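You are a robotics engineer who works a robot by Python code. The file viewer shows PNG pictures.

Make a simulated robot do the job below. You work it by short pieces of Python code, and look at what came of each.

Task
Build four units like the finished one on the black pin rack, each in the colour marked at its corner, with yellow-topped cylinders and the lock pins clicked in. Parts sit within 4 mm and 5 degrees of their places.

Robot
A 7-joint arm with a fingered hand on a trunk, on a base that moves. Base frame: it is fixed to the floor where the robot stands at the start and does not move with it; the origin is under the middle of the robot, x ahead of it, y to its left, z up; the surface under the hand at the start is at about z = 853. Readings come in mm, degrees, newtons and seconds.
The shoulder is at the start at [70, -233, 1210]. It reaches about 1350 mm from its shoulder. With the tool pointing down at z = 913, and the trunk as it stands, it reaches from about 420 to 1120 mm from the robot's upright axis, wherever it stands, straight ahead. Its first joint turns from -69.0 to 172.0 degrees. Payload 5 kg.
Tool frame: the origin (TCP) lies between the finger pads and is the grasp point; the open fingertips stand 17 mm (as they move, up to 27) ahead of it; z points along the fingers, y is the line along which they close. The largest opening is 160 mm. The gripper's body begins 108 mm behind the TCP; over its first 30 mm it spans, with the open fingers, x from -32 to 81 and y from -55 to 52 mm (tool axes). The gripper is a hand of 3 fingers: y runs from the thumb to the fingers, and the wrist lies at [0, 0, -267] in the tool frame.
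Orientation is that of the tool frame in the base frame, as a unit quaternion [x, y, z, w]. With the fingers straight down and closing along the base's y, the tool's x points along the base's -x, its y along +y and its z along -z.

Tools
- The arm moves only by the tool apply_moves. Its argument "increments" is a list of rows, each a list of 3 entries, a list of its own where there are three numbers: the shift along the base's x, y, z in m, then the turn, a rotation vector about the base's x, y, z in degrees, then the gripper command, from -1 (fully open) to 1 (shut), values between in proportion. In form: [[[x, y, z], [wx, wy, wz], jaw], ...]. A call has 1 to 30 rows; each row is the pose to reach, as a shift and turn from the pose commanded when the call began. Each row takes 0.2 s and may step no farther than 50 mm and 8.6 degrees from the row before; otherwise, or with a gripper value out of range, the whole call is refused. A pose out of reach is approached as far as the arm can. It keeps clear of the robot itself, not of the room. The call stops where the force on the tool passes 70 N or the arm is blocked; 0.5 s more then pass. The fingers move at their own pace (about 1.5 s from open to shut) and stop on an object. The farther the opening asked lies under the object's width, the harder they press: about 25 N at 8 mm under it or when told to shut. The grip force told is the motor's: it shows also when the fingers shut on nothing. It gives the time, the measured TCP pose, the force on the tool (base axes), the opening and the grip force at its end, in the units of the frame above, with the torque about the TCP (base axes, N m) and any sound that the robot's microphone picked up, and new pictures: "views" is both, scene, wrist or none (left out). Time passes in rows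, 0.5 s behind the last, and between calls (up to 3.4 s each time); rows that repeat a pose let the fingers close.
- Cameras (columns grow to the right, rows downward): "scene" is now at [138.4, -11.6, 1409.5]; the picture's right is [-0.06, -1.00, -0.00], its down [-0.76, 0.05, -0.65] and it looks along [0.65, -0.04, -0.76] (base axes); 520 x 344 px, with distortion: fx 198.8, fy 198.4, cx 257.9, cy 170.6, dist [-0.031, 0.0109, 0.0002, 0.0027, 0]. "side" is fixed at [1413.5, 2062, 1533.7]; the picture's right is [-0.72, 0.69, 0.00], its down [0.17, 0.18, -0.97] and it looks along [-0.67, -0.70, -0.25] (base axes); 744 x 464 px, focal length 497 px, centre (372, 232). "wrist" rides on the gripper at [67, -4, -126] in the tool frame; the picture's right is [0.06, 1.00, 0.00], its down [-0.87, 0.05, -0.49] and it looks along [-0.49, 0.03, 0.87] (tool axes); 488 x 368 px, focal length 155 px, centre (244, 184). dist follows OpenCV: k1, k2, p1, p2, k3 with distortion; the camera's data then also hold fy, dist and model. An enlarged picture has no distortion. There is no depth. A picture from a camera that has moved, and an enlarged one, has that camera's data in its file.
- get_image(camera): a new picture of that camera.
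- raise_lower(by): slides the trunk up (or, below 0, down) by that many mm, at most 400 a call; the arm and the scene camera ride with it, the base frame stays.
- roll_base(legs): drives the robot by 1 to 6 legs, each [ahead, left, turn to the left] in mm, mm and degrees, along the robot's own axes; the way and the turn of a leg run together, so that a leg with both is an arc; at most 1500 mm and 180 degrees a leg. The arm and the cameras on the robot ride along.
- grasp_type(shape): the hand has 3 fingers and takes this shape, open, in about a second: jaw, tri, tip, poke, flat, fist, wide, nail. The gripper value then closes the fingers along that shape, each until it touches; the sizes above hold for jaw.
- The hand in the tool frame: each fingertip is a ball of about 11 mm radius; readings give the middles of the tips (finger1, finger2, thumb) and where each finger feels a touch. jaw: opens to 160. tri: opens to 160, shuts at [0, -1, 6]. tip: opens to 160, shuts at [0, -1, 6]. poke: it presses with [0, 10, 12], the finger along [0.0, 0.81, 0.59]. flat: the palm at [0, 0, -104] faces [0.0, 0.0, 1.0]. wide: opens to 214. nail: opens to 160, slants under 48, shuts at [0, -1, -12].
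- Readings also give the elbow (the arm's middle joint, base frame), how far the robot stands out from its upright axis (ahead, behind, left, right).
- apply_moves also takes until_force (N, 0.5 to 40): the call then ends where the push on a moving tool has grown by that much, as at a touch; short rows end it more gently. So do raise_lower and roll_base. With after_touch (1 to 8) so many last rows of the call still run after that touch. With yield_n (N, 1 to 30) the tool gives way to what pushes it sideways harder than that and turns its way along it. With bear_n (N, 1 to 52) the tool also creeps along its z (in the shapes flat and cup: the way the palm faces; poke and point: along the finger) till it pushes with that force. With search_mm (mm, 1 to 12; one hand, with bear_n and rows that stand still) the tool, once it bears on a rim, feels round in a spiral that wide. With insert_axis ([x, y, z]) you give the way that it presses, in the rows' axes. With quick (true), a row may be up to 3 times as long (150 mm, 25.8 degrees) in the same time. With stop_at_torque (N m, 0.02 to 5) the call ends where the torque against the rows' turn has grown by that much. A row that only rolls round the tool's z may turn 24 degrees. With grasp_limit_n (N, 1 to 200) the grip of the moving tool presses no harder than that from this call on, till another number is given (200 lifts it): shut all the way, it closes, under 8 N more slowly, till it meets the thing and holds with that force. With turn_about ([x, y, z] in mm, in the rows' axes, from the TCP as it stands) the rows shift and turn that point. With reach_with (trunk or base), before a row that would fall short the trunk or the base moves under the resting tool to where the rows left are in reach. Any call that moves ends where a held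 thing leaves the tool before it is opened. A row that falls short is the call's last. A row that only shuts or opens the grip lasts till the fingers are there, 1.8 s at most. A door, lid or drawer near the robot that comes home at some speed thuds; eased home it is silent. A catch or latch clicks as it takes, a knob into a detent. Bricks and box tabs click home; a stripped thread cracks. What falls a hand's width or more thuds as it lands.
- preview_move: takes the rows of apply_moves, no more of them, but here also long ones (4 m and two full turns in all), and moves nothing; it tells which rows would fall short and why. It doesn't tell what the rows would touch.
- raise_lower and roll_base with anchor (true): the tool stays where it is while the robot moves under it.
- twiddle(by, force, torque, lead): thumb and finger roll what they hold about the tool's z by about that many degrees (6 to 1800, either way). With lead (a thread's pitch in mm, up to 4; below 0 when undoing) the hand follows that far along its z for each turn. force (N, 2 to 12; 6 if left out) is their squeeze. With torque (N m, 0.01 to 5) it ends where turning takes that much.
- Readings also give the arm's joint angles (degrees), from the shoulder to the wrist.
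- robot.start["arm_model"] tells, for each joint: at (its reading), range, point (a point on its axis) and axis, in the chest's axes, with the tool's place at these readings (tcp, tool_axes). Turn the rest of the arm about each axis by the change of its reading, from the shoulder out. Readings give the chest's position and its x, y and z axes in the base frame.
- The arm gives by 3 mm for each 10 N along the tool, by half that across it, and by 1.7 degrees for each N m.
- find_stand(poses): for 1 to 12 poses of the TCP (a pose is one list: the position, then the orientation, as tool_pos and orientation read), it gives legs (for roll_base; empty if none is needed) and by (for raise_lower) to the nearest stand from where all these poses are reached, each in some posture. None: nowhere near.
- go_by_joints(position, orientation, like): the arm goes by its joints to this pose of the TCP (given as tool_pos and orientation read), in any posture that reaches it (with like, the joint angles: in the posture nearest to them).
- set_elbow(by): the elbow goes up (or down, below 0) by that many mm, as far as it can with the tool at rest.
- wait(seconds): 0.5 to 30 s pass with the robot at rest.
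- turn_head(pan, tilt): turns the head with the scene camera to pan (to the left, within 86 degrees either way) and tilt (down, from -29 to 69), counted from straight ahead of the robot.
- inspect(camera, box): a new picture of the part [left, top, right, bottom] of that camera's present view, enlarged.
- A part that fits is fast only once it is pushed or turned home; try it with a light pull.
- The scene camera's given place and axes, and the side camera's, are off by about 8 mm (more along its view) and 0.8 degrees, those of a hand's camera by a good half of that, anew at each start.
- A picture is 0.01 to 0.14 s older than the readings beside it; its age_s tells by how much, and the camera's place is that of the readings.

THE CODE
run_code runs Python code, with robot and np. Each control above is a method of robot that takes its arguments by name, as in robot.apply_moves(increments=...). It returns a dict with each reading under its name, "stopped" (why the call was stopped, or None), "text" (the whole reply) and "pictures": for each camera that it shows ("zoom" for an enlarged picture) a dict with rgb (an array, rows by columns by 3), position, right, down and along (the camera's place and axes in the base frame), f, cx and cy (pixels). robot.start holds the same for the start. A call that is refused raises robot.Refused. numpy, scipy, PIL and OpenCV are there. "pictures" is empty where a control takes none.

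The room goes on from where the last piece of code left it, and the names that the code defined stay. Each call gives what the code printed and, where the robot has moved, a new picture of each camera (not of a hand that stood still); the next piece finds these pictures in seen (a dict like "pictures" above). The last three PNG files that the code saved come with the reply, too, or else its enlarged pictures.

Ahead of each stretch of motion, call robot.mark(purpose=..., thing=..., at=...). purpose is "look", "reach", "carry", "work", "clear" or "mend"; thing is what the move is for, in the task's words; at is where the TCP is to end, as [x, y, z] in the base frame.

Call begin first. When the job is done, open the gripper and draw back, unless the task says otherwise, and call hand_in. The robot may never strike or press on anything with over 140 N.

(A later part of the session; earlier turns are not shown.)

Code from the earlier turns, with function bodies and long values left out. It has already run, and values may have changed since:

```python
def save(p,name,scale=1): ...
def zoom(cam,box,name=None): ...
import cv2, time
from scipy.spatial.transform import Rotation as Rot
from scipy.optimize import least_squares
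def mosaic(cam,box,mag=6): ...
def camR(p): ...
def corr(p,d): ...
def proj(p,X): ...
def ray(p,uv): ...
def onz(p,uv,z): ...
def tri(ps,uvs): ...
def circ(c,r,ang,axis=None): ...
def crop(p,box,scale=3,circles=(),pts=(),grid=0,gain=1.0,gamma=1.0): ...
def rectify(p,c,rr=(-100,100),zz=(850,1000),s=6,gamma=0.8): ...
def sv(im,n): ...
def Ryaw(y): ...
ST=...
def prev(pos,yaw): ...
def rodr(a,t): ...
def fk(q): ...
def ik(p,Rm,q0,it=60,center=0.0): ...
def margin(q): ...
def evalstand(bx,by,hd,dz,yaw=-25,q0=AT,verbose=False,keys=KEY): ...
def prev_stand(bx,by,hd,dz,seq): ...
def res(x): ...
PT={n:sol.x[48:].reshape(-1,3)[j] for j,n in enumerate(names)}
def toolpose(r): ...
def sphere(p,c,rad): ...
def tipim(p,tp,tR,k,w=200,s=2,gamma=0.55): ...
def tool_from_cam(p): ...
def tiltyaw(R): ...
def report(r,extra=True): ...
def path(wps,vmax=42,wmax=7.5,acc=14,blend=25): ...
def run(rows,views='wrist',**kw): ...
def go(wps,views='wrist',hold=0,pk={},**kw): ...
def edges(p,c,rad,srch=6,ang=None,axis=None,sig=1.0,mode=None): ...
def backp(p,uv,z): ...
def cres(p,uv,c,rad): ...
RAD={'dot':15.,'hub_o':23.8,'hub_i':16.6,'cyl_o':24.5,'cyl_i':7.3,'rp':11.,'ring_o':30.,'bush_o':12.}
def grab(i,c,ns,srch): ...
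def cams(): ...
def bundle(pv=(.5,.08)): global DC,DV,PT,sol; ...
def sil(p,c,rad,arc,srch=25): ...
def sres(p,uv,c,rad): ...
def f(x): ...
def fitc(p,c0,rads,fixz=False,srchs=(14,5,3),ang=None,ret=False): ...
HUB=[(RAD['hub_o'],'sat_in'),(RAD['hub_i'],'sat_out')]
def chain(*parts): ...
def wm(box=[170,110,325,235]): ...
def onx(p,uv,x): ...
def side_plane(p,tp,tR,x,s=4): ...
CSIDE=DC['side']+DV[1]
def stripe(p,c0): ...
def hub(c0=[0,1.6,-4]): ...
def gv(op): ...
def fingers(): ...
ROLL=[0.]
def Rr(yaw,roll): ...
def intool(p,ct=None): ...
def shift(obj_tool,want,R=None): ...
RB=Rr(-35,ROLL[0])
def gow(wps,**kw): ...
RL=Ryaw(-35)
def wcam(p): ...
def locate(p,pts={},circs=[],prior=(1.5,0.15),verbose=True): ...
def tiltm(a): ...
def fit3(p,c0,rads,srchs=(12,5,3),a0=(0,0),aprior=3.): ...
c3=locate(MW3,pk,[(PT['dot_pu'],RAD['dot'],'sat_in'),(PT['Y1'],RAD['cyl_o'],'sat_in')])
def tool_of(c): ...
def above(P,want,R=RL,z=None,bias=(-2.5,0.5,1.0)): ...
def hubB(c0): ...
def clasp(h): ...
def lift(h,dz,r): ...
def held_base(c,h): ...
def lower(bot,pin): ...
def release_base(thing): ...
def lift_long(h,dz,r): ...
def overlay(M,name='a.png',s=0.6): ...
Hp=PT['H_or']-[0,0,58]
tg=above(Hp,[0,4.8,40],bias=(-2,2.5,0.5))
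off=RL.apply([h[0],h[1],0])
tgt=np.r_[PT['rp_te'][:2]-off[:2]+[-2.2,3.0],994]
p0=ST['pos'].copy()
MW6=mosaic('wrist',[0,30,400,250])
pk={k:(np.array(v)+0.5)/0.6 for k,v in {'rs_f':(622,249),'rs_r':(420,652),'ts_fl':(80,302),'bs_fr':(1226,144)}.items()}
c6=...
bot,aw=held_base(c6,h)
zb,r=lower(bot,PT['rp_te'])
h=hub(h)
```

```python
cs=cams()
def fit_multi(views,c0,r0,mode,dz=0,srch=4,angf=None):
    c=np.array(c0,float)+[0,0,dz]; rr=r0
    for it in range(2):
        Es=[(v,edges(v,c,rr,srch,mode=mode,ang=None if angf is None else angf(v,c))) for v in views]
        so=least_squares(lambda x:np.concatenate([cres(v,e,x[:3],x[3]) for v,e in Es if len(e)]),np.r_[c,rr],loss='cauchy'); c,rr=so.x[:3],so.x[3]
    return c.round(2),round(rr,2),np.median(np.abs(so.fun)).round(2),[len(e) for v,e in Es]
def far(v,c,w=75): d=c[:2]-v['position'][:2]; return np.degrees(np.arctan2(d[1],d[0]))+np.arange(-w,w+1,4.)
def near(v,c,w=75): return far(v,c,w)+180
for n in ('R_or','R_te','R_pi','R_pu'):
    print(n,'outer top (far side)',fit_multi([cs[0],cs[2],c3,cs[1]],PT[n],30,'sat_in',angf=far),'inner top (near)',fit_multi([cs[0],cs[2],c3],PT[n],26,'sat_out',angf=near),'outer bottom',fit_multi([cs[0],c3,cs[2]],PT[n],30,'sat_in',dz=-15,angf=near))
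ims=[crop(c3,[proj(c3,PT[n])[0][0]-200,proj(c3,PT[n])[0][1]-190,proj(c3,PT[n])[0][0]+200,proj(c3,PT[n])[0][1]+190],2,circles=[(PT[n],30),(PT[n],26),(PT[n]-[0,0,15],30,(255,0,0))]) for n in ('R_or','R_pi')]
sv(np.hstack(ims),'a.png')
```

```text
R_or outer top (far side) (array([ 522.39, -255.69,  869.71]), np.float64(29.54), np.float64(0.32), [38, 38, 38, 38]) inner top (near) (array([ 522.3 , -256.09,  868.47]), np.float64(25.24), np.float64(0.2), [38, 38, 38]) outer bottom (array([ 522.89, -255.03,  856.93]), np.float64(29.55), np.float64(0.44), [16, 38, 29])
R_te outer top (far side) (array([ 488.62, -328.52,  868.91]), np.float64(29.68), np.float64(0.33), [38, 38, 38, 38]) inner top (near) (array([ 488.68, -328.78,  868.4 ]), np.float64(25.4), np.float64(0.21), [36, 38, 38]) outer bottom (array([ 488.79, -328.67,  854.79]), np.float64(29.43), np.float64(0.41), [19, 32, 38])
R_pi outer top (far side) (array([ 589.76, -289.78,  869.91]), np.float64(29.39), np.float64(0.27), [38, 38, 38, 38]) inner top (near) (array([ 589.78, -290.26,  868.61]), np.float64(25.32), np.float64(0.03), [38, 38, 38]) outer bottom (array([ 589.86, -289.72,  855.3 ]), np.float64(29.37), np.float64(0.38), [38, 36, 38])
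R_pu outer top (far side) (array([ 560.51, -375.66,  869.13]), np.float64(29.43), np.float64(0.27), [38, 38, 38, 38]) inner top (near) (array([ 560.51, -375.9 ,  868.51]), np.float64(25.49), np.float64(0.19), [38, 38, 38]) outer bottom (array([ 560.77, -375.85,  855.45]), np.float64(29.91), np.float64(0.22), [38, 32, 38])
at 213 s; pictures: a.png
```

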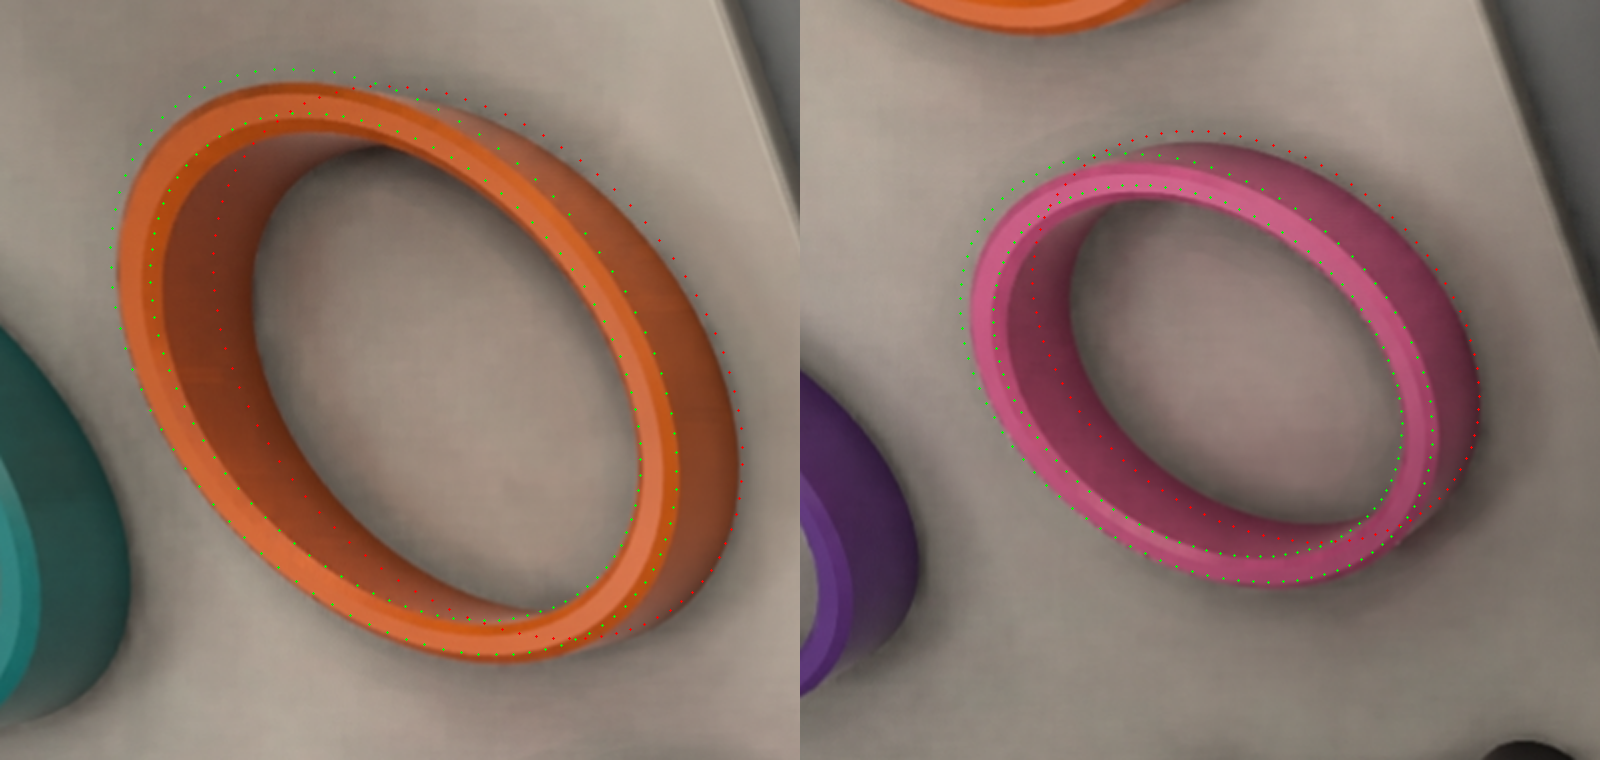

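```python
for n,xy in {'R_or':(522.4,-255.8),'R_te':(488.7,-328.6),'R_pi':(589.8,-290.0),'R_pu':(560.5,-375.8)}.items(): PT[n]=np.array([xy[0],xy[1],869.7])
def hand_spheres(op):
    yf=op/2+10.7; yt=-(op/2+12.3); S=[]
    fy=[8,32,46.6,90]; ty_=[3,31,48,92]
    for x in (15,-15):
        dip=[x,np.interp(yf,fy,[31,50,61,85]),np.interp(yf,fy,[-11,-11.5,-15,-19])]; pip=[x,np.interp(yf,fy,[49,62,69,72]),np.interp(yf,fy,[-47,-50,-55,-57])]
        ch=np.array([[x,yf,6.3,10.6],dip+[13.5],pip+[15],[x,42,-115,15]]); d=ch[0,:3]-ch[1,:3]; d/=np.linalg.norm(d)
        S.append(np.r_[ch[0,:3]+d*4+np.array([0,d[2],-d[1]])*8.5,5.5])
        for a,b in zip(ch[:-1],ch[1:]): S+=list(a+(b-a)*np.linspace(0,1,8)[:,None])
    dip=[0,-np.interp(-yt,ty_,[24,41,54,85]),-19.5]; pip=[0,-np.interp(-yt,ty_,[51,63,70,69]),-56]
    ch=np.array([[0,yt,4.7,12],dip+[15.5],pip+[18],[0,-42,-115,18]]); d=ch[0,:3]-ch[1,:3]; d/=np.linalg.norm(d)
    S.append(np.r_[ch[0,:3]+d*4+np.array([0,-d[2],d[1]])*9.5,6])
    for a,b in zip(ch[:-1],ch[1:]): S+=list(a+(b-a)*np.linspace(0,1,8)[:,None])
    S+=[[0,y,-140,38] for y in (-22,0,22)]+[[75,-3,-140,20]]
    return np.array(S,float)
def obstacles(gone=()):
    O=[]
    for n,p in PT.items():
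        if n.startswith('R_') and n not in gone: O.append((n,p[:2],29.8,869.7))
        if n[0] in 'YR' and n[1].isdigit(): O.append((n,p[:2],25,907.4) if n not in gone else (n,p[:2],22,868))
        if n[0]=='B' and n[1].isdigit(): O.append((n,p[:2],12,892 if n not in gone else 877))
        if n.startswith('P_'): O.append((n,p[:2],12.5,972) if n not in gone else (n,p[:2],9.2,895))
        if n.startswith('rp_'): O+=[(n,p[:2],86.5,893),(n,p[:2],67.5,909)]
    return O
def clearance(tcp,yaw,op,O):
    S=hand_spheres(op); X=np.array(tcp)+Ryaw(yaw).apply(S[:,:3]); best=(1e9,'')
    for n,xy,r_,top in O:
        dh=np.maximum(np.linalg.norm(X[:,:2]-xy,axis=1)-r_,0); dz=np.maximum(X[:,2]-top,0)
        best=min(best,((np.hypot(dh,dz)-S[:,3]).min(),n))
    return best
def table(n,z,op,gone,yaws=range(-115,66,10)):
    O=[o for o in obstacles(gone) if o[0]!=n]
    print(n,' '.join('%d:%.0f'%(y,clearance(np.r_[PT[n][:2],z]-Ryaw(y).apply([0,1.5,0]),y,op,O)[0]) for y in yaws))
for n in ('R_or','R_pi','R_te','R_pu'): table(n,874.5,68,())
print('after or,pi'); 
for n in ('R_te','R_pu'): table(n,874.5,68,('R_or','R_pi'))
print('after or'); 
for n in ('R_pi','R_te'): table(n,874.5,68,('R_or',))
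RINGS=('R_or','R_pi','R_te','R_pu')
for n in ('Y1','Y2','Y3','Y4'): table(n,900,59,RINGS)
for n in ('B1','B2','B3','B4'): table(n,893,32,RINGS+('Y1','Y2','Y3','Y4'))
for n in ('P_te','P_pi','P_pu','P_or'): table(n,970,32,RINGS+('Y1','Y2','Y3','Y4','B1','B2','B3','B4'))
```

```text
R_or -115:-16 -105:-16 -95:-11 -85:-9 -75:-4 -65:4 -55:3 -45:-3 -35:-8 -25:-9 -15:-8 -5:-3 5:3 15:9 25:-2 35:-13 45:-14 55:-14 65:-14
R_pi -115:-15 -105:-11 -95:-15 -85:-15 -75:-5 -65:6 -55:15 -45:9 -35:4 -25:-0 -15:-1 -5:3 5:8 15:1 25:-9 35:-17 45:-15 55:-10 65:-17
R_te -115:-16 -105:-16 -95:-11 -85:-1 -75:6 -65:-1 -55:-6 -45:-8 -35:-7 -25:-4 -15:-7 -5:-8 5:-6 15:-1 25:-2 35:-13 45:-14 55:-14 65:-14
R_pu -115:-15 -105:-15 -95:-15 -85:-13 -75:-6 -65:-12 -55:-9 -45:-5 -35:-3 -25:-4 -15:-7 -5:-6 5:1 15:-10 25:-18 35:-18 45:-8 55:-16 65:-18
after or,pi
R_te -115:-16 -105:-16 -95:-11 -85:-1 -75:9 -65:9 -55:10 -45:6 -35:5 -25:8 -15:5 -5:5 5:10 15:9 25:-2 35:-13 45:-14 55:-14 65:-14
R_pu -115:-15 -105:-15 -95:-15 -85:-13 -75:-6 -65:-12 -55:-9 -45:-5 -35:-3 -25:-4 -15:-7 -5:-6 5:1 15:-10 25:-18 35:-18 45:-8 55:-16 65:-18
after or
R_pi -115:-15 -105:-10 -95:-15 -85:-15 -75:-5 -65:6 -55:15 -45:9 -35:4 -25:-0 -15:-1 -5:3 5:8 15:3 25:-9 35:-17 45:-15 55:-5 65:-17
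R_te -115:-16 -105:-16 -95:-11 -85:-1 -75:9 -65:9 -55:10 -45:6 -35:5 -25:8 -15:5 -5:5 5:10 15:9 25:-2 35:-13 45:-14 55:-14 65:-14
Y1 -115:-11 -105:-9 -95:-5 -85:2 -75:10 -65:14 -55:6 -45:-0 -35:-5 -25:-6 -15:-5 -5:-0 5:6 15:5 25:-4 35:-11 45:-12 55:-12 65:-9
Y2 -115:-11 -105:-9 -95:-5 -85:2 -75:9 -65:-0 -55:-7 -45:-10 -35:-10 -25:-6 -15:-10 -5:-10 5:-7 15:-0 25:-4 35:-11 45:-12 55:-12 65:-9
Y3 -115:-9 -105:-12 -95:-12 -85:-11 -75:-4 -65:5 -55:6 -45:-0 -35:-5 -25:-6 -15:-5 -5:-0 5:6 15:14 25:10 35:2 45:-4 55:-9 65:-11
Y4 -115:-9 -105:-12 -95:-12 -85:-11 -75:-4 -65:-0 -55:-7 -45:-10 -35:-10 -25:-6 -15:-10 -5:-10 5:-7 15:-0 25:8 35:2 45:-4 55:-9 65:-11
B1 -115:-15 -105:-15 -95:-15 -85:-15 -75:-15 -65:-15 -55:-12 -45:-3 -35:4 -25:11 -15:8 -5:3 5:-2 15:-7 25:-11 35:-11 45:-11 55:-11 65:-7
B2 -115:-12 -105:-12 -95:-11 -85:-11 -75:-11 -65:-7 -55:-2 -45:3 -35:8 -25:13 -15:8 -5:3 5:-2 15:-7 25:-11 35:-11 45:-11 55:-12 65:-12
B3 -115:-12 -105:-12 -95:-11 -85:-11 -75:-11 -65:-8 -55:-3 -45:2 -35:7 -25:12 -15:8 -5:3 5:-2 15:-7 25:-11 35:-11 45:-11 55:-12 65:-12
B4 -115:-14 -105:-14 -95:-11 -85:-11 -75:-11 -65:-7 -55:-2 -45:3 -35:8 -25:13 -15:8 -5:3 5:-3 15:-11 25:-14 35:-14 45:-14 55:-14 65:-14
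P_te -115:20 -105:25 -95:24 -85:19 -75:13 -65:7 -55:1 -45:-4 -35:-7 -25:-9 -15:-8 -5:-4 5:1 15:7 25:13 35:18 45:24 55:25 65:20
P_pi -115:20 -105:15 -95:10 -85:5 -75:-1 -65:-7 -55:-10 -45:-11 -35:-10 -25:-9 -15:-9 -5:-10 5:-10 15:-7 25:-1 35:5 45:10 55:15 65:20
P_pu -115:20 -105:15 -95:10 -85:5 -75:-1 -65:-7 -55:-11 -45:-11 -35:-10 -25:-9 -15:-10 -5:-11 5:-10 15:-7 25:-1 35:5 45:10 55:15 65:20
P_or -115:20 -105:15 -95:10 -85:5 -75:-1 -65:-7 -55:-11 -45:-11 -35:-9 -25:-5 -15:-10 -5:-11 5:-10 15:-7 25:-1 35:5 45:10 55:15 65:20
at 213 s; pictures: none, as the robot has not moved
```

```python
import inspect as _i
print({k:(np.round(v,1) if isinstance(v,np.ndarray) else v) for k,v in ST.items() if k!='last' and k!='R'}, ST['R'].as_rotvec(degrees=True) if hasattr(ST['R'],'as_rotvec') else ST['R'])
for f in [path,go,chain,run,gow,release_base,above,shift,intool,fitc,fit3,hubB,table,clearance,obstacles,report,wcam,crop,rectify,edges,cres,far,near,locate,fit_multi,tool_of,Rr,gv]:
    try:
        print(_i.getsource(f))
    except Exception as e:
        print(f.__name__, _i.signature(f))
```

```text
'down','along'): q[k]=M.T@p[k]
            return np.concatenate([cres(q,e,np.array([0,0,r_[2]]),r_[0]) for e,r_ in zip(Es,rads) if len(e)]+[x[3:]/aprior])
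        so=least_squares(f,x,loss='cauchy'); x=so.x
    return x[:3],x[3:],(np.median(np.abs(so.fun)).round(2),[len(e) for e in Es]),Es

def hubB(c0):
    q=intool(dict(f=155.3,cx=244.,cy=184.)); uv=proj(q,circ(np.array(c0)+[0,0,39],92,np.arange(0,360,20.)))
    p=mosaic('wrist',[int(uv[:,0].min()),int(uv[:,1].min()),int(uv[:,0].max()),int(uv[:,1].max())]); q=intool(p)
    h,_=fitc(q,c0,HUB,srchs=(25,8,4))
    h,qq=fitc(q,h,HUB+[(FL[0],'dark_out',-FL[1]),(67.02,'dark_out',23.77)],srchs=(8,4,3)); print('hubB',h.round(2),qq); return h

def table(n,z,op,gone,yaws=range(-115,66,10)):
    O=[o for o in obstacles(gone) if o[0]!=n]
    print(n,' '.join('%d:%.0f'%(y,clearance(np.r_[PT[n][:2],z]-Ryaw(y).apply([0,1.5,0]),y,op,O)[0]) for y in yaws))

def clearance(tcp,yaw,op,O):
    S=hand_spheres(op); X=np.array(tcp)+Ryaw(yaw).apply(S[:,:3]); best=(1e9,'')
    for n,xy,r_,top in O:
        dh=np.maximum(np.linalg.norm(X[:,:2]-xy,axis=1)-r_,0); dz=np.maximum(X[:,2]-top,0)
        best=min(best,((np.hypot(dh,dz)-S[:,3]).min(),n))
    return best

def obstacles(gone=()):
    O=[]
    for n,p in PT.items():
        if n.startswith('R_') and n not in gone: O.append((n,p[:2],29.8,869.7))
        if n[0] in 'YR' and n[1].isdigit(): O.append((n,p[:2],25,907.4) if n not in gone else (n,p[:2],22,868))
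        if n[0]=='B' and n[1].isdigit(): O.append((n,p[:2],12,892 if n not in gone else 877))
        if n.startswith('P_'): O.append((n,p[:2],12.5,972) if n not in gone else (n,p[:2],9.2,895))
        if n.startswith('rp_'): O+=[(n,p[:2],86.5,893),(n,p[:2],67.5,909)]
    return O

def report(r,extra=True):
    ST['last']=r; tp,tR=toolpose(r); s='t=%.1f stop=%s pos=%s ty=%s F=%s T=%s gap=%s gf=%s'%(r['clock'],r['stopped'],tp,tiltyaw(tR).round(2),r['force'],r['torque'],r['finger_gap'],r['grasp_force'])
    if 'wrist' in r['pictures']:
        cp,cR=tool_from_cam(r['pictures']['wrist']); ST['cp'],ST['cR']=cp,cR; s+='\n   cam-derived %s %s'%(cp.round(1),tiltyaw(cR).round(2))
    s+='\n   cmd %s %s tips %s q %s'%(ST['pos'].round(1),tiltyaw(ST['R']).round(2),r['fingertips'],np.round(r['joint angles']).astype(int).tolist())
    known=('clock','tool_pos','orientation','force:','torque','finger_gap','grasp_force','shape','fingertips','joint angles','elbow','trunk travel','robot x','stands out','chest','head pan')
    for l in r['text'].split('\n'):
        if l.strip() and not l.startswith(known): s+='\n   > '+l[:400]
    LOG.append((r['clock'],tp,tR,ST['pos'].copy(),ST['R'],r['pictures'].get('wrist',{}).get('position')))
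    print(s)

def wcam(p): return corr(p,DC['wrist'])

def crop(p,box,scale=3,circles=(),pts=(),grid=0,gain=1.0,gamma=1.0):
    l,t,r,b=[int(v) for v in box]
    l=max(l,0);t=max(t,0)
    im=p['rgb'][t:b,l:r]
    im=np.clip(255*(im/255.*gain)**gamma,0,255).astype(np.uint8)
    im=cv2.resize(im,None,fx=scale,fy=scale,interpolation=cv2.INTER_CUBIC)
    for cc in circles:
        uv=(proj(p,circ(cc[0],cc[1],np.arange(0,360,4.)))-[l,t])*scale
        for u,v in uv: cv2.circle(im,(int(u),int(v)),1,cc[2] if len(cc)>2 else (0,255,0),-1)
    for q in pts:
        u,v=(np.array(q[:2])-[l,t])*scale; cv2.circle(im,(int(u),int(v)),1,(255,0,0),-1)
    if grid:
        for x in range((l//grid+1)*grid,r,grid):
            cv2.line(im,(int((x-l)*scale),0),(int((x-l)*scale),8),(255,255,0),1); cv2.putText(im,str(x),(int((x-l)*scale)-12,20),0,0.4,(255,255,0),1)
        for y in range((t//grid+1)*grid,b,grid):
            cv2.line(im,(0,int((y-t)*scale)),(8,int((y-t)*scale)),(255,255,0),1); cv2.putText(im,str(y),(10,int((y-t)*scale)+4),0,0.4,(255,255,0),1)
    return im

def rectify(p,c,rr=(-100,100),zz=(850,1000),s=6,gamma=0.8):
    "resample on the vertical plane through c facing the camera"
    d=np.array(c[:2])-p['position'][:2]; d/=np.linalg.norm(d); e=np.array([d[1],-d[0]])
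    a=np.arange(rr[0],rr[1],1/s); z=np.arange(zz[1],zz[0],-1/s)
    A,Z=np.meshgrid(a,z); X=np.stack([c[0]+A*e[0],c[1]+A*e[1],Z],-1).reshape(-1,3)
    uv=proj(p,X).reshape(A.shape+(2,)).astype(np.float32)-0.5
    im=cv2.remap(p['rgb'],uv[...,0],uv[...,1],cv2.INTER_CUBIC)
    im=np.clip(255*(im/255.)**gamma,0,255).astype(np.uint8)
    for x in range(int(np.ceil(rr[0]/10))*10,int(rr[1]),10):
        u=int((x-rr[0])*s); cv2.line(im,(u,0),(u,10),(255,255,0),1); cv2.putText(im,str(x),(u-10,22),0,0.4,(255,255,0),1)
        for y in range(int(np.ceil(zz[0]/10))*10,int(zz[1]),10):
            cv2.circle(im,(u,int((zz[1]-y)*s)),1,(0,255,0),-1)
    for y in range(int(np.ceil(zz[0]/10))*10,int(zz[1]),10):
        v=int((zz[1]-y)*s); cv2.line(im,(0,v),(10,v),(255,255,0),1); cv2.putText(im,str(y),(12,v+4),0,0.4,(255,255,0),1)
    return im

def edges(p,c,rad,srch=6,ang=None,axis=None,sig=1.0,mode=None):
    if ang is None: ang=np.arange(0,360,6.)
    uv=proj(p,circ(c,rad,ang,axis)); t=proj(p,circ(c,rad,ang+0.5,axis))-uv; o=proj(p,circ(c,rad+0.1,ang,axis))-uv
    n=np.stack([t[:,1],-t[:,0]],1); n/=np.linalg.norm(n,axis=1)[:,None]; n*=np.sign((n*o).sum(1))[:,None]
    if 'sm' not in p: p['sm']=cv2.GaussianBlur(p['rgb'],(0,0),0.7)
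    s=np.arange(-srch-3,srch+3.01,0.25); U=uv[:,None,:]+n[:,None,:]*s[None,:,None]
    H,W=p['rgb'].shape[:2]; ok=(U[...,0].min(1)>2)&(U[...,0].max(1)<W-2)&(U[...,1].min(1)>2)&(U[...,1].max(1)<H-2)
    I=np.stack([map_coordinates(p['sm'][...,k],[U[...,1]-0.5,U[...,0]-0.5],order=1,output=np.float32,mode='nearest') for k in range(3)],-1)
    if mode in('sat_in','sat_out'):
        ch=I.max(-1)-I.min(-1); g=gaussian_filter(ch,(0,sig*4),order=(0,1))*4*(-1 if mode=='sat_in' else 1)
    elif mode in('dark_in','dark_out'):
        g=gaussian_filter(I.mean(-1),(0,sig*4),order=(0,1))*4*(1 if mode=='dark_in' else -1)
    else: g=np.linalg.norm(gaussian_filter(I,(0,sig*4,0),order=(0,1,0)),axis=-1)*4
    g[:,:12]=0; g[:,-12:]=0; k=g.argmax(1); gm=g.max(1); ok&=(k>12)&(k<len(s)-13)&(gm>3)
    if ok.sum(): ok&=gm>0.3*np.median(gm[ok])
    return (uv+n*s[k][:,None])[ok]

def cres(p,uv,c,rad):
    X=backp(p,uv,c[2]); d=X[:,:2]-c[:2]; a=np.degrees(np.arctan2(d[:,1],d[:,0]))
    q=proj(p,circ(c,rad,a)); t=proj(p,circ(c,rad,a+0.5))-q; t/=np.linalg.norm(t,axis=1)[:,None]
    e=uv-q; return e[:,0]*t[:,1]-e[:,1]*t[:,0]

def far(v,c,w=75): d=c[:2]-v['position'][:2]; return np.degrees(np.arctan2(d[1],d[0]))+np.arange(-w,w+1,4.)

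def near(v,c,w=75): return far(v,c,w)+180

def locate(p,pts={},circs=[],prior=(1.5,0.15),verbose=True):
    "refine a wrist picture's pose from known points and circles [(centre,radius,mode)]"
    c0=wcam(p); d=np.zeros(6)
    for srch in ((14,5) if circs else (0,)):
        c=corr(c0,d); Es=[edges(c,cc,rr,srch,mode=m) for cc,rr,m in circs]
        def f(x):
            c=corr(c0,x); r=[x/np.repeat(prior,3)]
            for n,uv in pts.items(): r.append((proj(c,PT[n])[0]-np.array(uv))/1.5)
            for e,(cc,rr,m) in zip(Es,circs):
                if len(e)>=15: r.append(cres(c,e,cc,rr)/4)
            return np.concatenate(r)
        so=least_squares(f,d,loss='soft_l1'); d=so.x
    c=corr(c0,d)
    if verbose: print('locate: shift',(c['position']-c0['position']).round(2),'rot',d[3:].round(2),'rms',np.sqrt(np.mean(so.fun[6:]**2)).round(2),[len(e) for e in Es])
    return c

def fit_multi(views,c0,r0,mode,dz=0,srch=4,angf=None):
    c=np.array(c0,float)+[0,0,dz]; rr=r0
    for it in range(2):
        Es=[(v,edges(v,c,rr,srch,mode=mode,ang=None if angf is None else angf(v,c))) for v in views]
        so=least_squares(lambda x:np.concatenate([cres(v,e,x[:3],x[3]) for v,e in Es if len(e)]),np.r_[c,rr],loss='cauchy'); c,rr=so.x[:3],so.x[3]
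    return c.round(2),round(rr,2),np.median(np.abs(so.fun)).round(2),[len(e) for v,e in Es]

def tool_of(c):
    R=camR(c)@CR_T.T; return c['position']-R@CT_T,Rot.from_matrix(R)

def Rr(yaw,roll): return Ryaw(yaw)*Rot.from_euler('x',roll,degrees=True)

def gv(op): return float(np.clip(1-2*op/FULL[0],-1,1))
at 213 s; pictures: none, as the robot has not moved
```

```python
print({k:(np.round(v,1) if isinstance(v,np.ndarray) else v) for k,v in ST.items() if k in('pos','g')}, tiltyaw(ST['R']))
```

```text
{'pos': array([572.6, 118.3, 942.5]), 'g': -1.0} [  1.43348613   2.04723036 -35.        ]
at 213 s; pictures: none, as the robot has not moved
```

```python
print(PT)
r=robot.get_image(camera='scene'); print(r['pictures'].keys())
```

```text
{'dot_or': array([ 711.57717839, -238.75002454,  860.74222037]), 'dot_te': array([541.63462983, 224.90474421, 860.74663261]), 'dot_pi': array([394.87101111, -91.85650486, 860.70577563]), 'rs_l': array([702.29606681, 156.48221106, 862.38593317]), 'rs_r': array([ 550.95729382, -169.99766773,  862.67590716]), 'rs_f': array([463.03226245,  68.72624049, 862.54890361]), 'rp_pu': array([755.06929811,  39.83769739, 904.37049249]), 'rp_or': array([ 673.89384411, -135.74914206,  904.35342501]), 'rp_te': array([579.71799144, 121.54722704, 904.38433263]), 'rp_pi': array([497.92070888, -54.12759189, 904.35537282]), 'ts_bl': array([ 699.30284887, -296.4086076 ,  854.65859684]), 'ts_br': array([ 600.44293386, -510.54682381,  854.67551992]), 'ts_fl': array([ 358.35308533, -137.8820595 ,  854.6858973 ]), 'ts_fr': array([ 258.94578661, -352.03051775,  854.66548083]), 'Y1': array([ 449.61855248, -222.42977655,  907.44802428]), 'Y2': array([ 416.00110157, -295.02788254,  907.42218032]), 'R1': array([ 382.34441799, -367.64233095,  907.42709585]), 'Y3':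 array([ 381.578126  , -190.90634134,  907.45345409]), 'R2': array([ 347.91945414, -263.48871582,  907.42965773]), 'Y4': array([ 314.22533195, -336.05969525,  907.43557106]), 'B1': array([ 543.58812298, -447.75903477,  891.79093786]), 'B2': array([ 507.29459163, -430.71033869,  891.78133828]), 'B3': array([ 470.87718153, -414.35161661,  891.7918713 ]), 'B4': array([ 434.30497565, -397.31616102,  891.79506071]), 'P_te': array([ 662.38617592, -309.76553122,  971.64356001]), 'P_pi': array([ 641.49262217, -355.3527668 ,  971.66251149]), 'P_pu': array([ 620.43328998, -400.41910909,  971.65336084]), 'P_or': array([ 599.09030629, -445.43103442,  971.65130844]), 'H_or': array([688.20513182, 328.23129914, 970.58517607]), 'H_pu': array([874.20129702, 241.99532304, 970.59323652]), 'bs_fl': array([631.71976054, 451.42723919, 854.69612223]), 'bs_fr': array([557.6666841 , 291.71696451, 854.65673117]), 'bs_br': array([925.77140807, 120.31865199, 854.65863916]), 'dot_fin': array([ 799.7566217 , -171.00396134,  940.72287354]), 'R_pi': array([ 589.8, -290. ,  869.7]), 'R_pu': array([ 560.5, -375.8,  869.7]), 'R_or': array([ 522.4, -255.8,  869.7]), 'R_te': array([ 488.7, -328.6,  869.7]), 'F_top': array([ 900.05434092, -133.59777722, 1077.47659991]), 'dot_pu': array([858.38354098,  78.04987945, 860.73336617]), 'rs_b': array([789.8583307 , -82.45551235, 862.77034145])}
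dict_keys(['scene'])
at 213 s; pictures: none, as the robot has not moved
```

```python
p=mosaic('scene',[0,0,520,344],mag=3); save(p,'a.png')
s=corr(mosaic('side',[300,200,520,360]),CSIDE); save(s,'b.png')
for n in ['R_pi','R_or','R_te','R_pu']: table(n,874.5,68,())
print('after'); 
table('R_or',874.5,68,('R_pi',)); table('R_te',874.5,68,('R_pi','R_or')); table('R_pu',874.5,68,('R_pi','R_or','R_te'));table('R_pu',874.5,65,('R_pi','R_or','R_te'))
```

```text
R_pi -115:-15 -105:-11 -95:-15 -85:-15 -75:-5 -65:6 -55:15 -45:9 -35:4 -25:-0 -15:-1 -5:3 5:8 15:1 25:-9 35:-17 45:-15 55:-10 65:-17
R_or -115:-16 -105:-16 -95:-11 -85:-9 -75:-4 -65:4 -55:3 -45:-3 -35:-8 -25:-9 -15:-8 -5:-3 5:3 15:9 25:-2 35:-13 45:-14 55:-14 65:-14
R_te -115:-16 -105:-16 -95:-11 -85:-1 -75:6 -65:-1 -55:-6 -45:-8 -35:-7 -25:-4 -15:-7 -5:-8 5:-6 15:-1 25:-2 35:-13 45:-14 55:-14 65:-14
R_pu -115:-15 -105:-15 -95:-15 -85:-13 -75:-6 -65:-12 -55:-9 -45:-5 -35:-3 -25:-4 -15:-7 -5:-6 5:1 15:-10 25:-18 35:-18 45:-8 55:-16 65:-18
after
R_or -115:-16 -105:-16 -95:-11 -85:-1 -75:9 -65:9 -55:3 -45:-3 -35:-8 -25:-9 -15:-8 -5:-3 5:3 15:9 25:-2 35:-13 45:-14 55:-14 65:-14
R_te -115:-16 -105:-16 -95:-11 -85:-1 -75:9 -65:9 -55:10 -45:6 -35:5 -25:8 -15:5 -5:5 5:10 15:9 25:-2 35:-13 45:-14 55:-14 65:-14
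R_pu -115:-15 -105:-15 -95:-15 -85:-13 -75:-6 -65:-12 -55:-9 -45:-5 -35:-3 -25:-4 -15:-7 -5:-6 5:1 15:-10 25:-18 35:-18 45:-8 55:-16 65:-18
R_pu -115:-15 -105:-15 -95:-15 -85:-13 -75:-5 -65:-11 -55:-8 -45:-4 -35:-2 -25:-3 -15:-6 -5:-5 5:1 15:-10 25:-18 35:-18 45:-8 55:-16 65:-18
at 213 s; pictures: a.png, b.png
```

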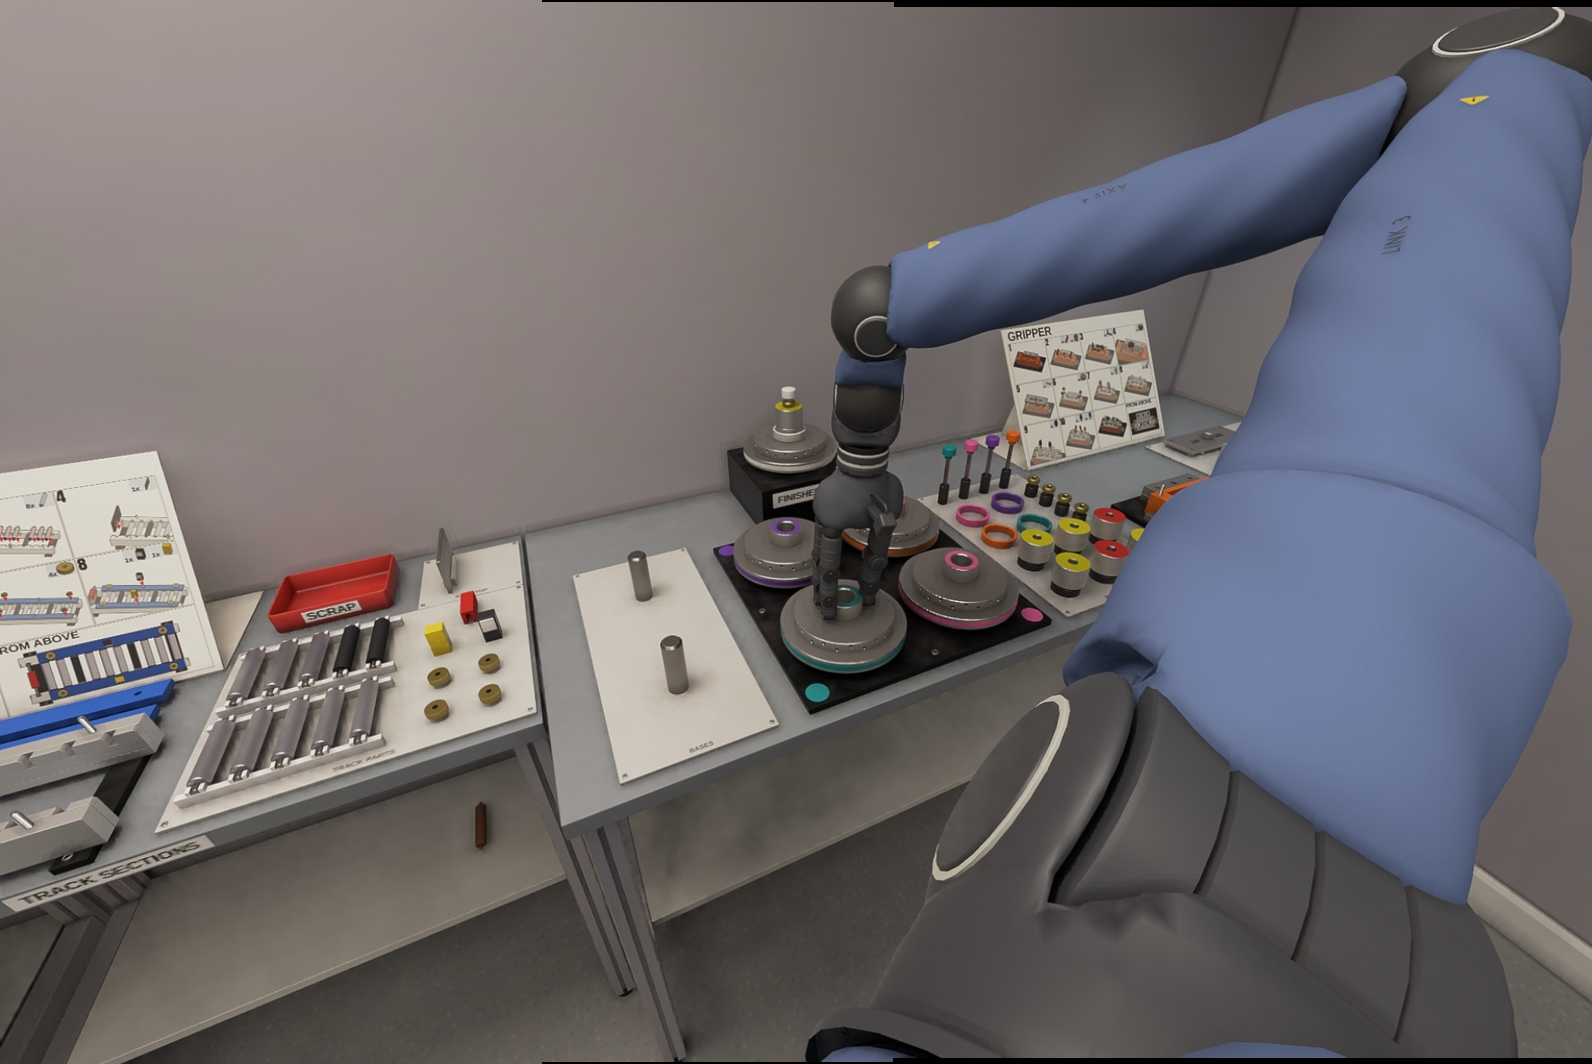

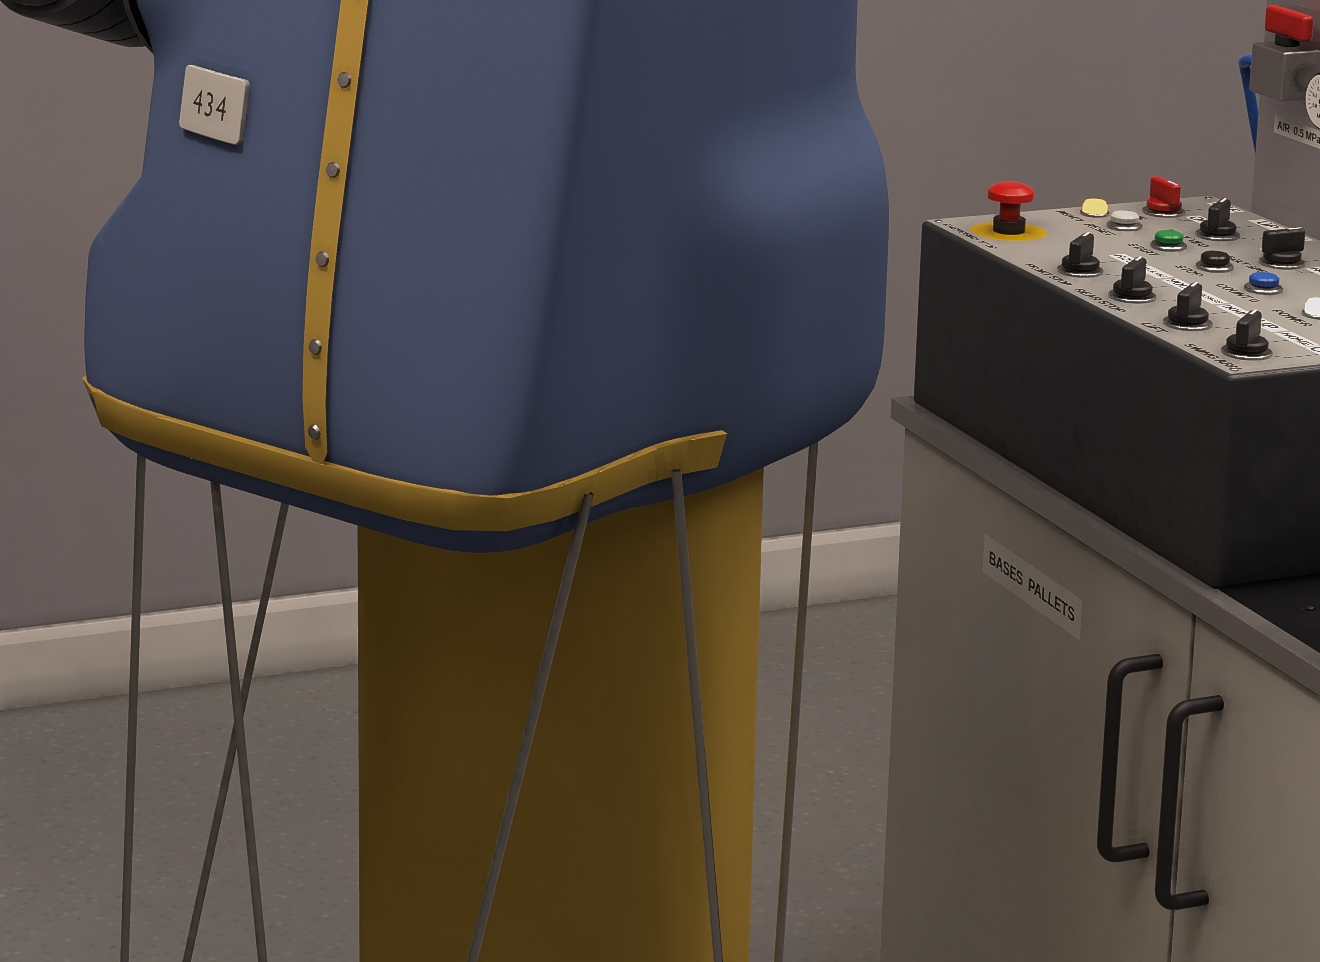

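```python
r=robot.get_image(camera='side'); ps=corr(r['pictures']['side'],CSIDE) if 'f' in r['pictures']['side'] else None
uv=proj(ps,np.array([[900,-133.6,1020],[600,0,930],[500,-330,880]])); print(uv)
u,v=uv[0]
s=corr(mosaic('side',[int(u-40),int(v-30),int(u+40),int(v+35)]),CSIDE)
sv(rectify(s,[900,-133.6,1000],rr=(-100,100),zz=(930,1100),s=6),'a.png')
p=mosaic('scene',[230,120,290,170]); save(p,'b.png',2)
```

```text
[[ 85.69474904 235.50572447]
 [174.76525782 249.70186223]
 [167.89335948 241.90096952]]
at 213 s; pictures: a.png, b.png
```

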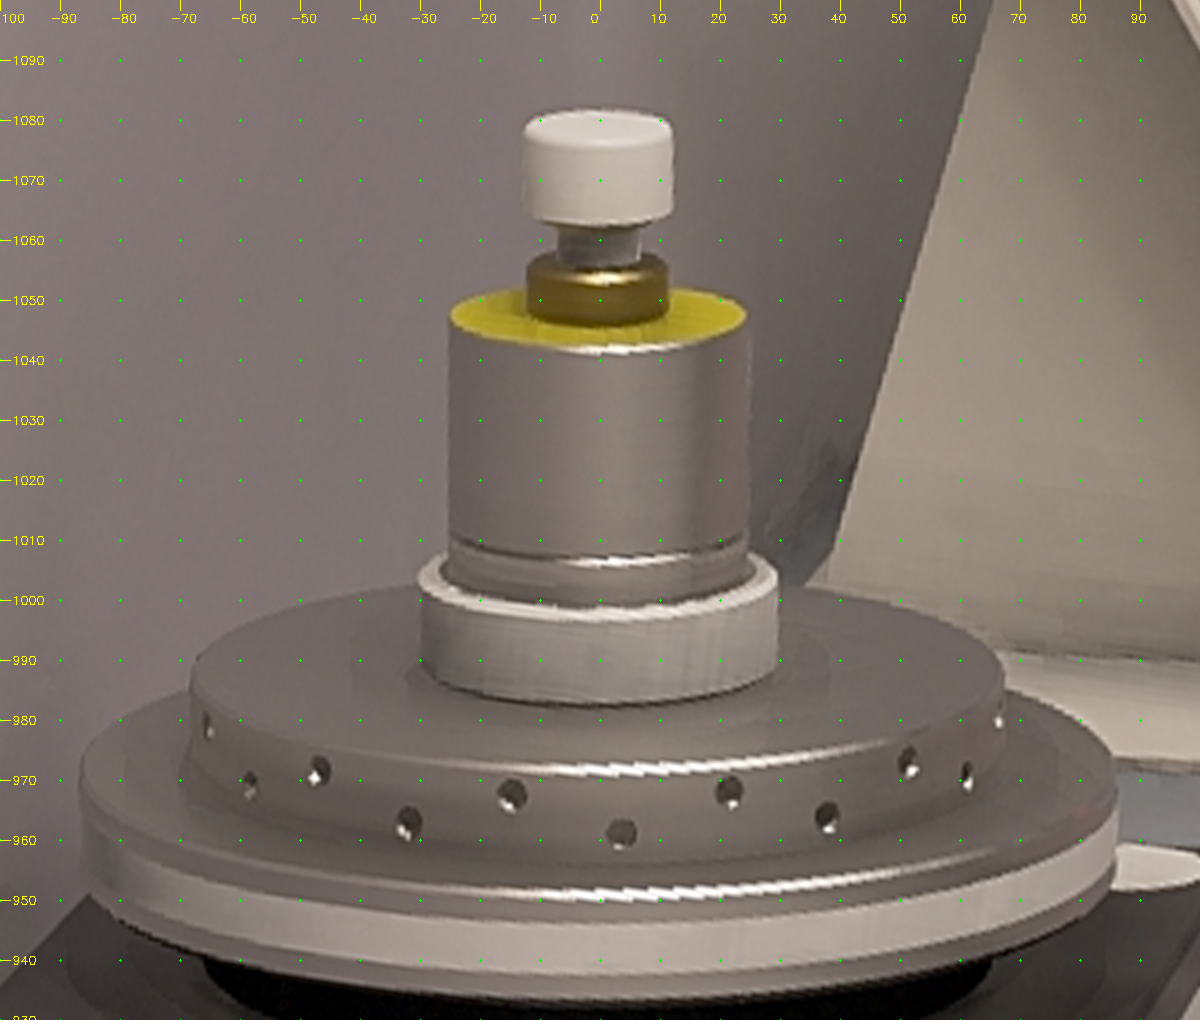

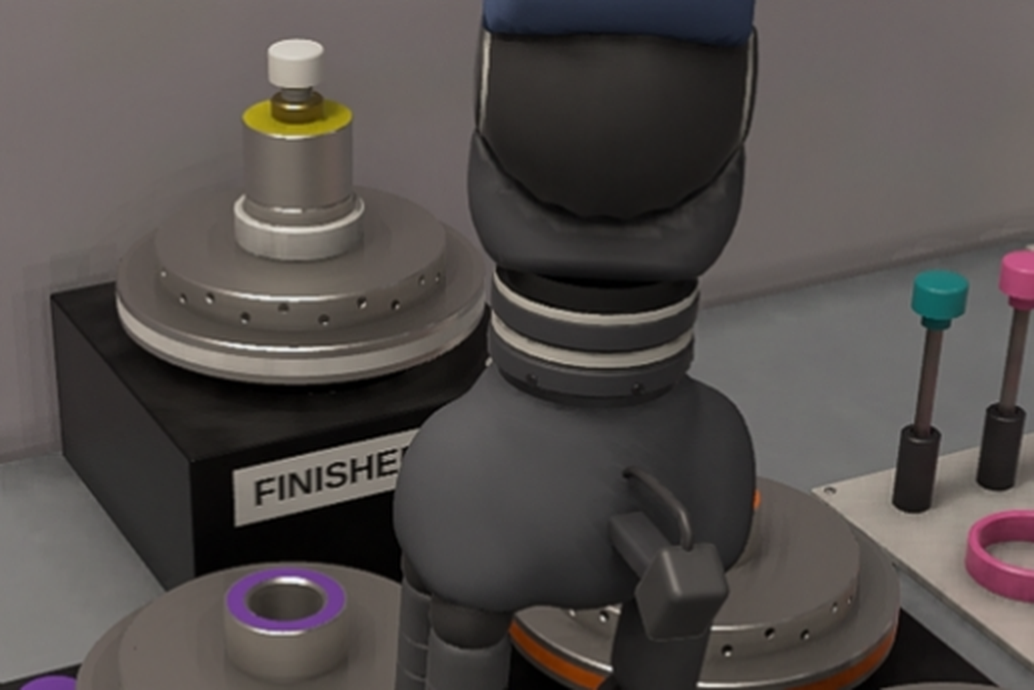

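```python
def tab2(n,z,op,gone,yaws=range(-115,66,5),dy=1.5):
    O=[o for o in obstacles(gone) if o[0]!=n]
    out=[]
    for y in yaws:
        c,w=clearance(np.r_[PT[n][:2],z]-Ryaw(y).apply([0,dy,0]),y,op,O)
        if c>-4: out.append('%d:%.0f(%s)'%(y,c,w))
    print(n,gone,' '.join(out))
g=('R_pi','R_or','R_te')
tab2('R_pu',874.5,68,g)
tab2('R_pu',874.5,68,g+('B1','B2'))
tab2('R_pu',874.5,68,g+('B1','B2','B3','P_pi','P_te','P_or'))
tab2('R_pu',874.5,68,g+('P_pi','P_te'))
tab2('R_pi',874.5,68,())
tab2('R_or',874.5,68,('R_pi',))
tab2('R_te',874.5,68,('R_pi','R_or'))
p=mosaic('scene',[295,135,385,205]); save(p,'b.png',2)
```

```text
R_pu ('R_pi', 'R_or', 'R_te') -35:-3(B2) -30:-0(B2) -25:-4(B1) 0:-3(B1) 5:1(B1)
R_pu ('R_pi', 'R_or', 'R_te', 'B1', 'B2') -45:1(B2) -40:1(B2) -35:2(B2) -30:4(B1) -25:1(B1) -20:-1(B1) -15:-2(B1) -10:-1(B1) -5:-0(B1) 0:2(B1) 5:2(P_or)
R_pu ('R_pi', 'R_or', 'R_te', 'B1', 'B2', 'B3', 'P_pi', 'P_te', 'P_or') -75:-3(P_pu) -70:1(P_pu) -65:-0(P_pi) -60:-1(P_pi) -55:1(P_pi) -50:1(B2) -45:1(B2) -40:1(B2) -35:2(B2) -30:4(B1) -25:1(B1) -20:-1(B1) -15:-2(B1) -10:-1(B1) -5:-0(B1) 0:2(B1) 5:5(B1) 10:7(P_or) 15:4(P_or) 20:1(P_or) 25:-1(P_or) 30:-1(P_or) 35:-0(P_or) 40:-0(P_pu)
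R_pu ('R_pi', 'R_or', 'R_te', 'P_pi', 'P_te') -75:-3(P_pu) -70:1(P_pu) -65:-0(P_pi) -60:-1(P_pi) -55:-2(B2) -35:-3(B2) -30:-0(B2) -25:-4(B1) 0:-3(B1) 5:1(B1)
R_pi () -70:1(P_te) -65:6(P_te) -60:11(P_te) -55:15(P_te) -50:13(R_pu) -45:9(R_pu) -40:6(R_pu) -35:4(R_pu) -30:2(R_pu) -25:-0(R_pu) -20:-1(R_pu) -15:-1(R_pu) -10:1(R_pu) -5:3(R_pu) 0:5(R_pu) 5:8(R_pu) 10:5(R_or) 15:1(R_or) 20:-3(P_pi)
R_or ('R_pi',) -85:-1(Y1) -80:4(Y1) -75:9(Y2) -70:8(Y2) -65:9(Y2) -60:7(R_te) -55:3(R_te) -50:-0(R_te) -45:-3(R_te) -5:-3(R_te) 0:-0(R_te) 5:3(R_te) 10:7(R_te) 15:9(Y1) 20:3(Y1) 25:-2(Y1)
R_te ('R_pi', 'R_or') -85:-1(Y2) -80:4(Y2) -75:9(R1) -70:8(R1) -65:9(R1) -60:10(R1) -55:10(B4) -50:7(B4) -45:6(B4) -40:5(B4) -35:5(B4) -30:6(B4) -25:8(B3) -20:6(B3) -15:5(B3) -10:5(B3) -5:5(B3) 0:7(B3) 5:10(Y1) 10:10(Y1) 15:9(Y2) 20:3(Y2) 25:-2(Y2)
at 213 s; pictures: b.png
```

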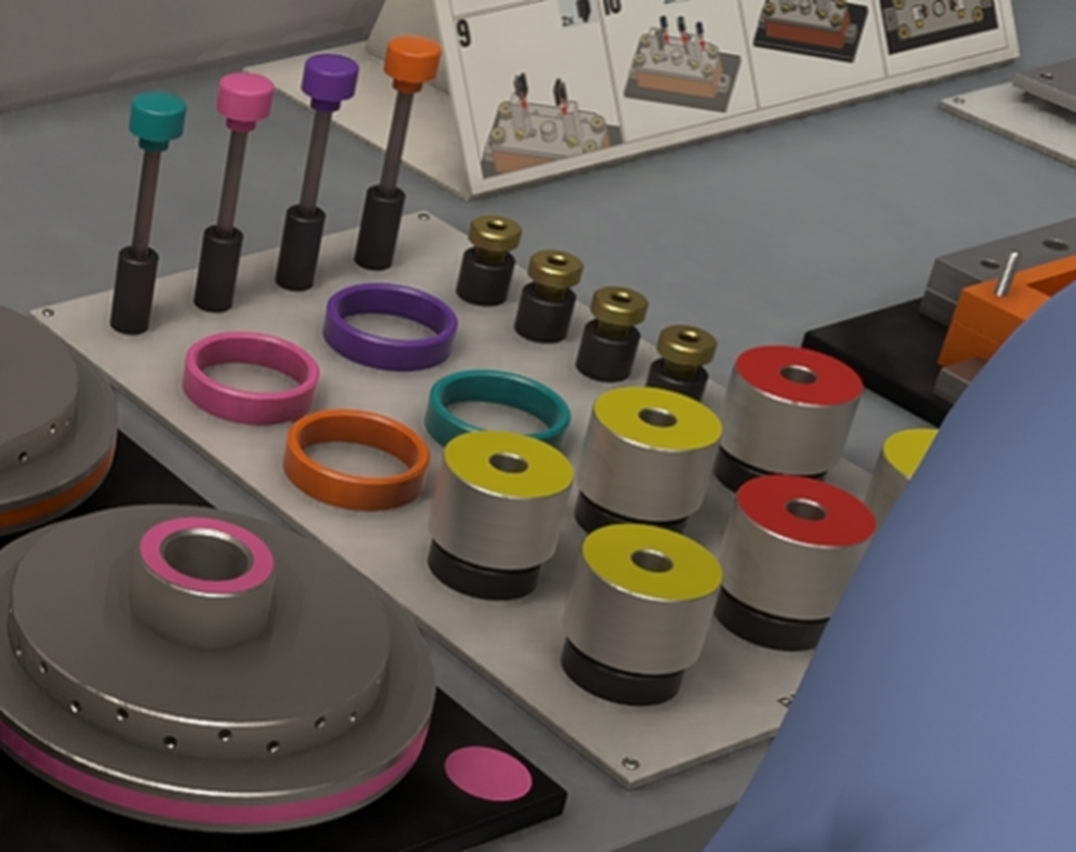

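```python
GONE=set(); TOP={k:[(25.,932.5)] for k in ('or','pu','pi','te')}
def obst(skip=()):
    O=[o for o in obstacles(tuple(GONE)) if o[0] not in skip]
    for k,l in TOP.items():
        if 'u_'+k not in skip: O+=[('u_'+k,PT['rp_'+k][:2],r_,t_) for r_,t_ in l]
    O.append(('fin',PT['F_top'][:2],95,1080))
    return O
BIAS=np.array([-2.3,2.5,1.5])
def check(rows,skip=(),held=None):
    "least clearance of the hand (and of a held part: radius, depth under the TCP) along rows"
    O=obst(skip); best=(1e9,); prev=[[0,0,0],[0,0,0],ST['g']]
    for i,row in enumerate(rows):
        for t in (0.5,1):
            d,w,g=[np.array(a)*(1-t)+np.array(b)*t for a,b in zip(prev,row)]
            P=ST['pos']+d*1000-BIAS; yaw=tiltyaw(Rot.from_rotvec(np.radians(w))*ST['R'])[2]; op=(1-g)*80
            if held is not None: op=max(op,held[2])
            c,n=clearance(P,yaw,op,O)
            if c<best[0]: best=(round(c,1),n,i,'hand')
            if held is not None:
                for n,xy,r_,top in O:
                    c=np.hypot(max(np.linalg.norm(P[:2]-xy)-r_-held[0],0),max(P[2]-held[1]-top,0))
                    if c<best[0]: best=(round(c,1),n,i,'part')
        prev=row
    print('rows',len(rows),'clear',best); return best[0]
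def RINGC(q,c): return [(29.6,'sat_in',0.7,far(q,c,105)),(29.6,'sat_in',14.5,near(q,c,56)),(25.45,'sat_out',1.1,near(q,c,64)),(25.45,'sat_out',14.3,far(q,c,64))]
def shot(cs):
    "sharp wrist picture (levelled tool frame) of the given circles [(centre,radius)]"
    q=intool(dict(f=155.3,cx=244.,cy=184.)); uv=np.vstack([proj(q,circ(np.array(c,float),r_,np.arange(0,360,20.))) for c,r_ in cs])
    return intool(mosaic('wrist',[int(uv[:,0].min()),int(uv[:,1].min()),int(uv[:,0].max()),int(uv[:,1].max())]))
def show(q,c,rads,Es=None,name='a.png',scale=2,extra=()):
    im=crop(q,[0,0,q['rgb'].shape[1],q['rgb'].shape[0]],scale,gamma=0.8)
    for cc,rr in [(c,rads)]+list(extra):
        for r_ in rr:
            uv=proj(q,circ(np.array(cc)+[0,0,r_[2] if len(r_)>2 else 0],r_[0],r_[3] if len(r_)>3 and r_[3] is not None else np.arange(0,360,6.)))*scale
            for u,v in uv: cv2.circle(im,(int(u),int(v)),1,(0,255,0),-1)
    sv(im,name)
def ringfit(q,c0,srchs=(20,8,4,3)):
    c=np.array(c0,float)
    c,_=fitc(q,c,RINGC(q,c),fixz=True,srchs=srchs[:2])
    c,qq=fitc(q,c,RINGC(q,c),srchs=srchs[1:]); print('ring',c.round(2),qq); return c
def lev(): return ST['R']*Rot.from_euler('x',-ROLL[0],degrees=True)
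def guess(P): return lev().inv().apply(np.array(P)-(ST['pos']-BIAS))

release_base('teal base')
ROLL[0]=-1.6
H=above(PT['R_pi'],[0,1.45,38],R=Ryaw(-55),bias=BIAS)
p0=ST['pos'].copy()
wps=[(p0+[0,0,45],RB,160,25),([H[0]-5,H[1]+45,985],Rr(-55,-1.6),68),([H[0],H[1],950],Rr(-55,-1.6),68),(H,Rr(-55,-1.6),68,25)]
rows=path(wps); rows+=[rows[-1]]*2
if check(rows,skip=('u_te',))>5:
    robot.mark(purpose='reach',thing='pink ring',at=(H-[0,0,34]).tolist())
    run(rows)
    c0=guess(PT['R_pi']); print(c0); q=shot([(c0,48)]); c=ringfit(q,c0); show(q,c,RINGC(q,c))
```

```text
159.7 [[14.9, 84.6, 9.0], [-14.9, 84.6, 8.6], [-0.4, -85.5, 8.3]] [0.1, 0.3, 0.1]
rows 18 clear (np.float64(17.6), 'P_te', 17, 'hand')
t=217.6 stop=None pos=[ 587.7 -289.3  908.5] ty=[  1.14   0.96 -54.92] F=[0.6, -0.5, -0.2] T=[-0.04, 0.03, -0.01] gap=66.7 gf=0.1
   cam-derived [ 589.1 -290.3  908.7] [  1.23   0.98 -54.74]
   cmd [ 586.3 -288.3  909.2] [  1.31   0.92 -55.  ] tips [[14.4, 44.5, 5.7], [-14.8, 43.8, 6.6], [-0.1, -45.1, 5.1]] q [10, 113, -42, 76, -64, 30, 44]
   > mean force: [0.72, 0.42, -0.32]
   > joints allow a turn about the tool's z of: [130.0, -290.0]
[-0.    1.45 38.  ]
ring [ 0.89  2.48 36.65] (np.float64(0.48), [53, 28, 33, 33])
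at 218 s; pictures: scene, wrist, side, a.png
```

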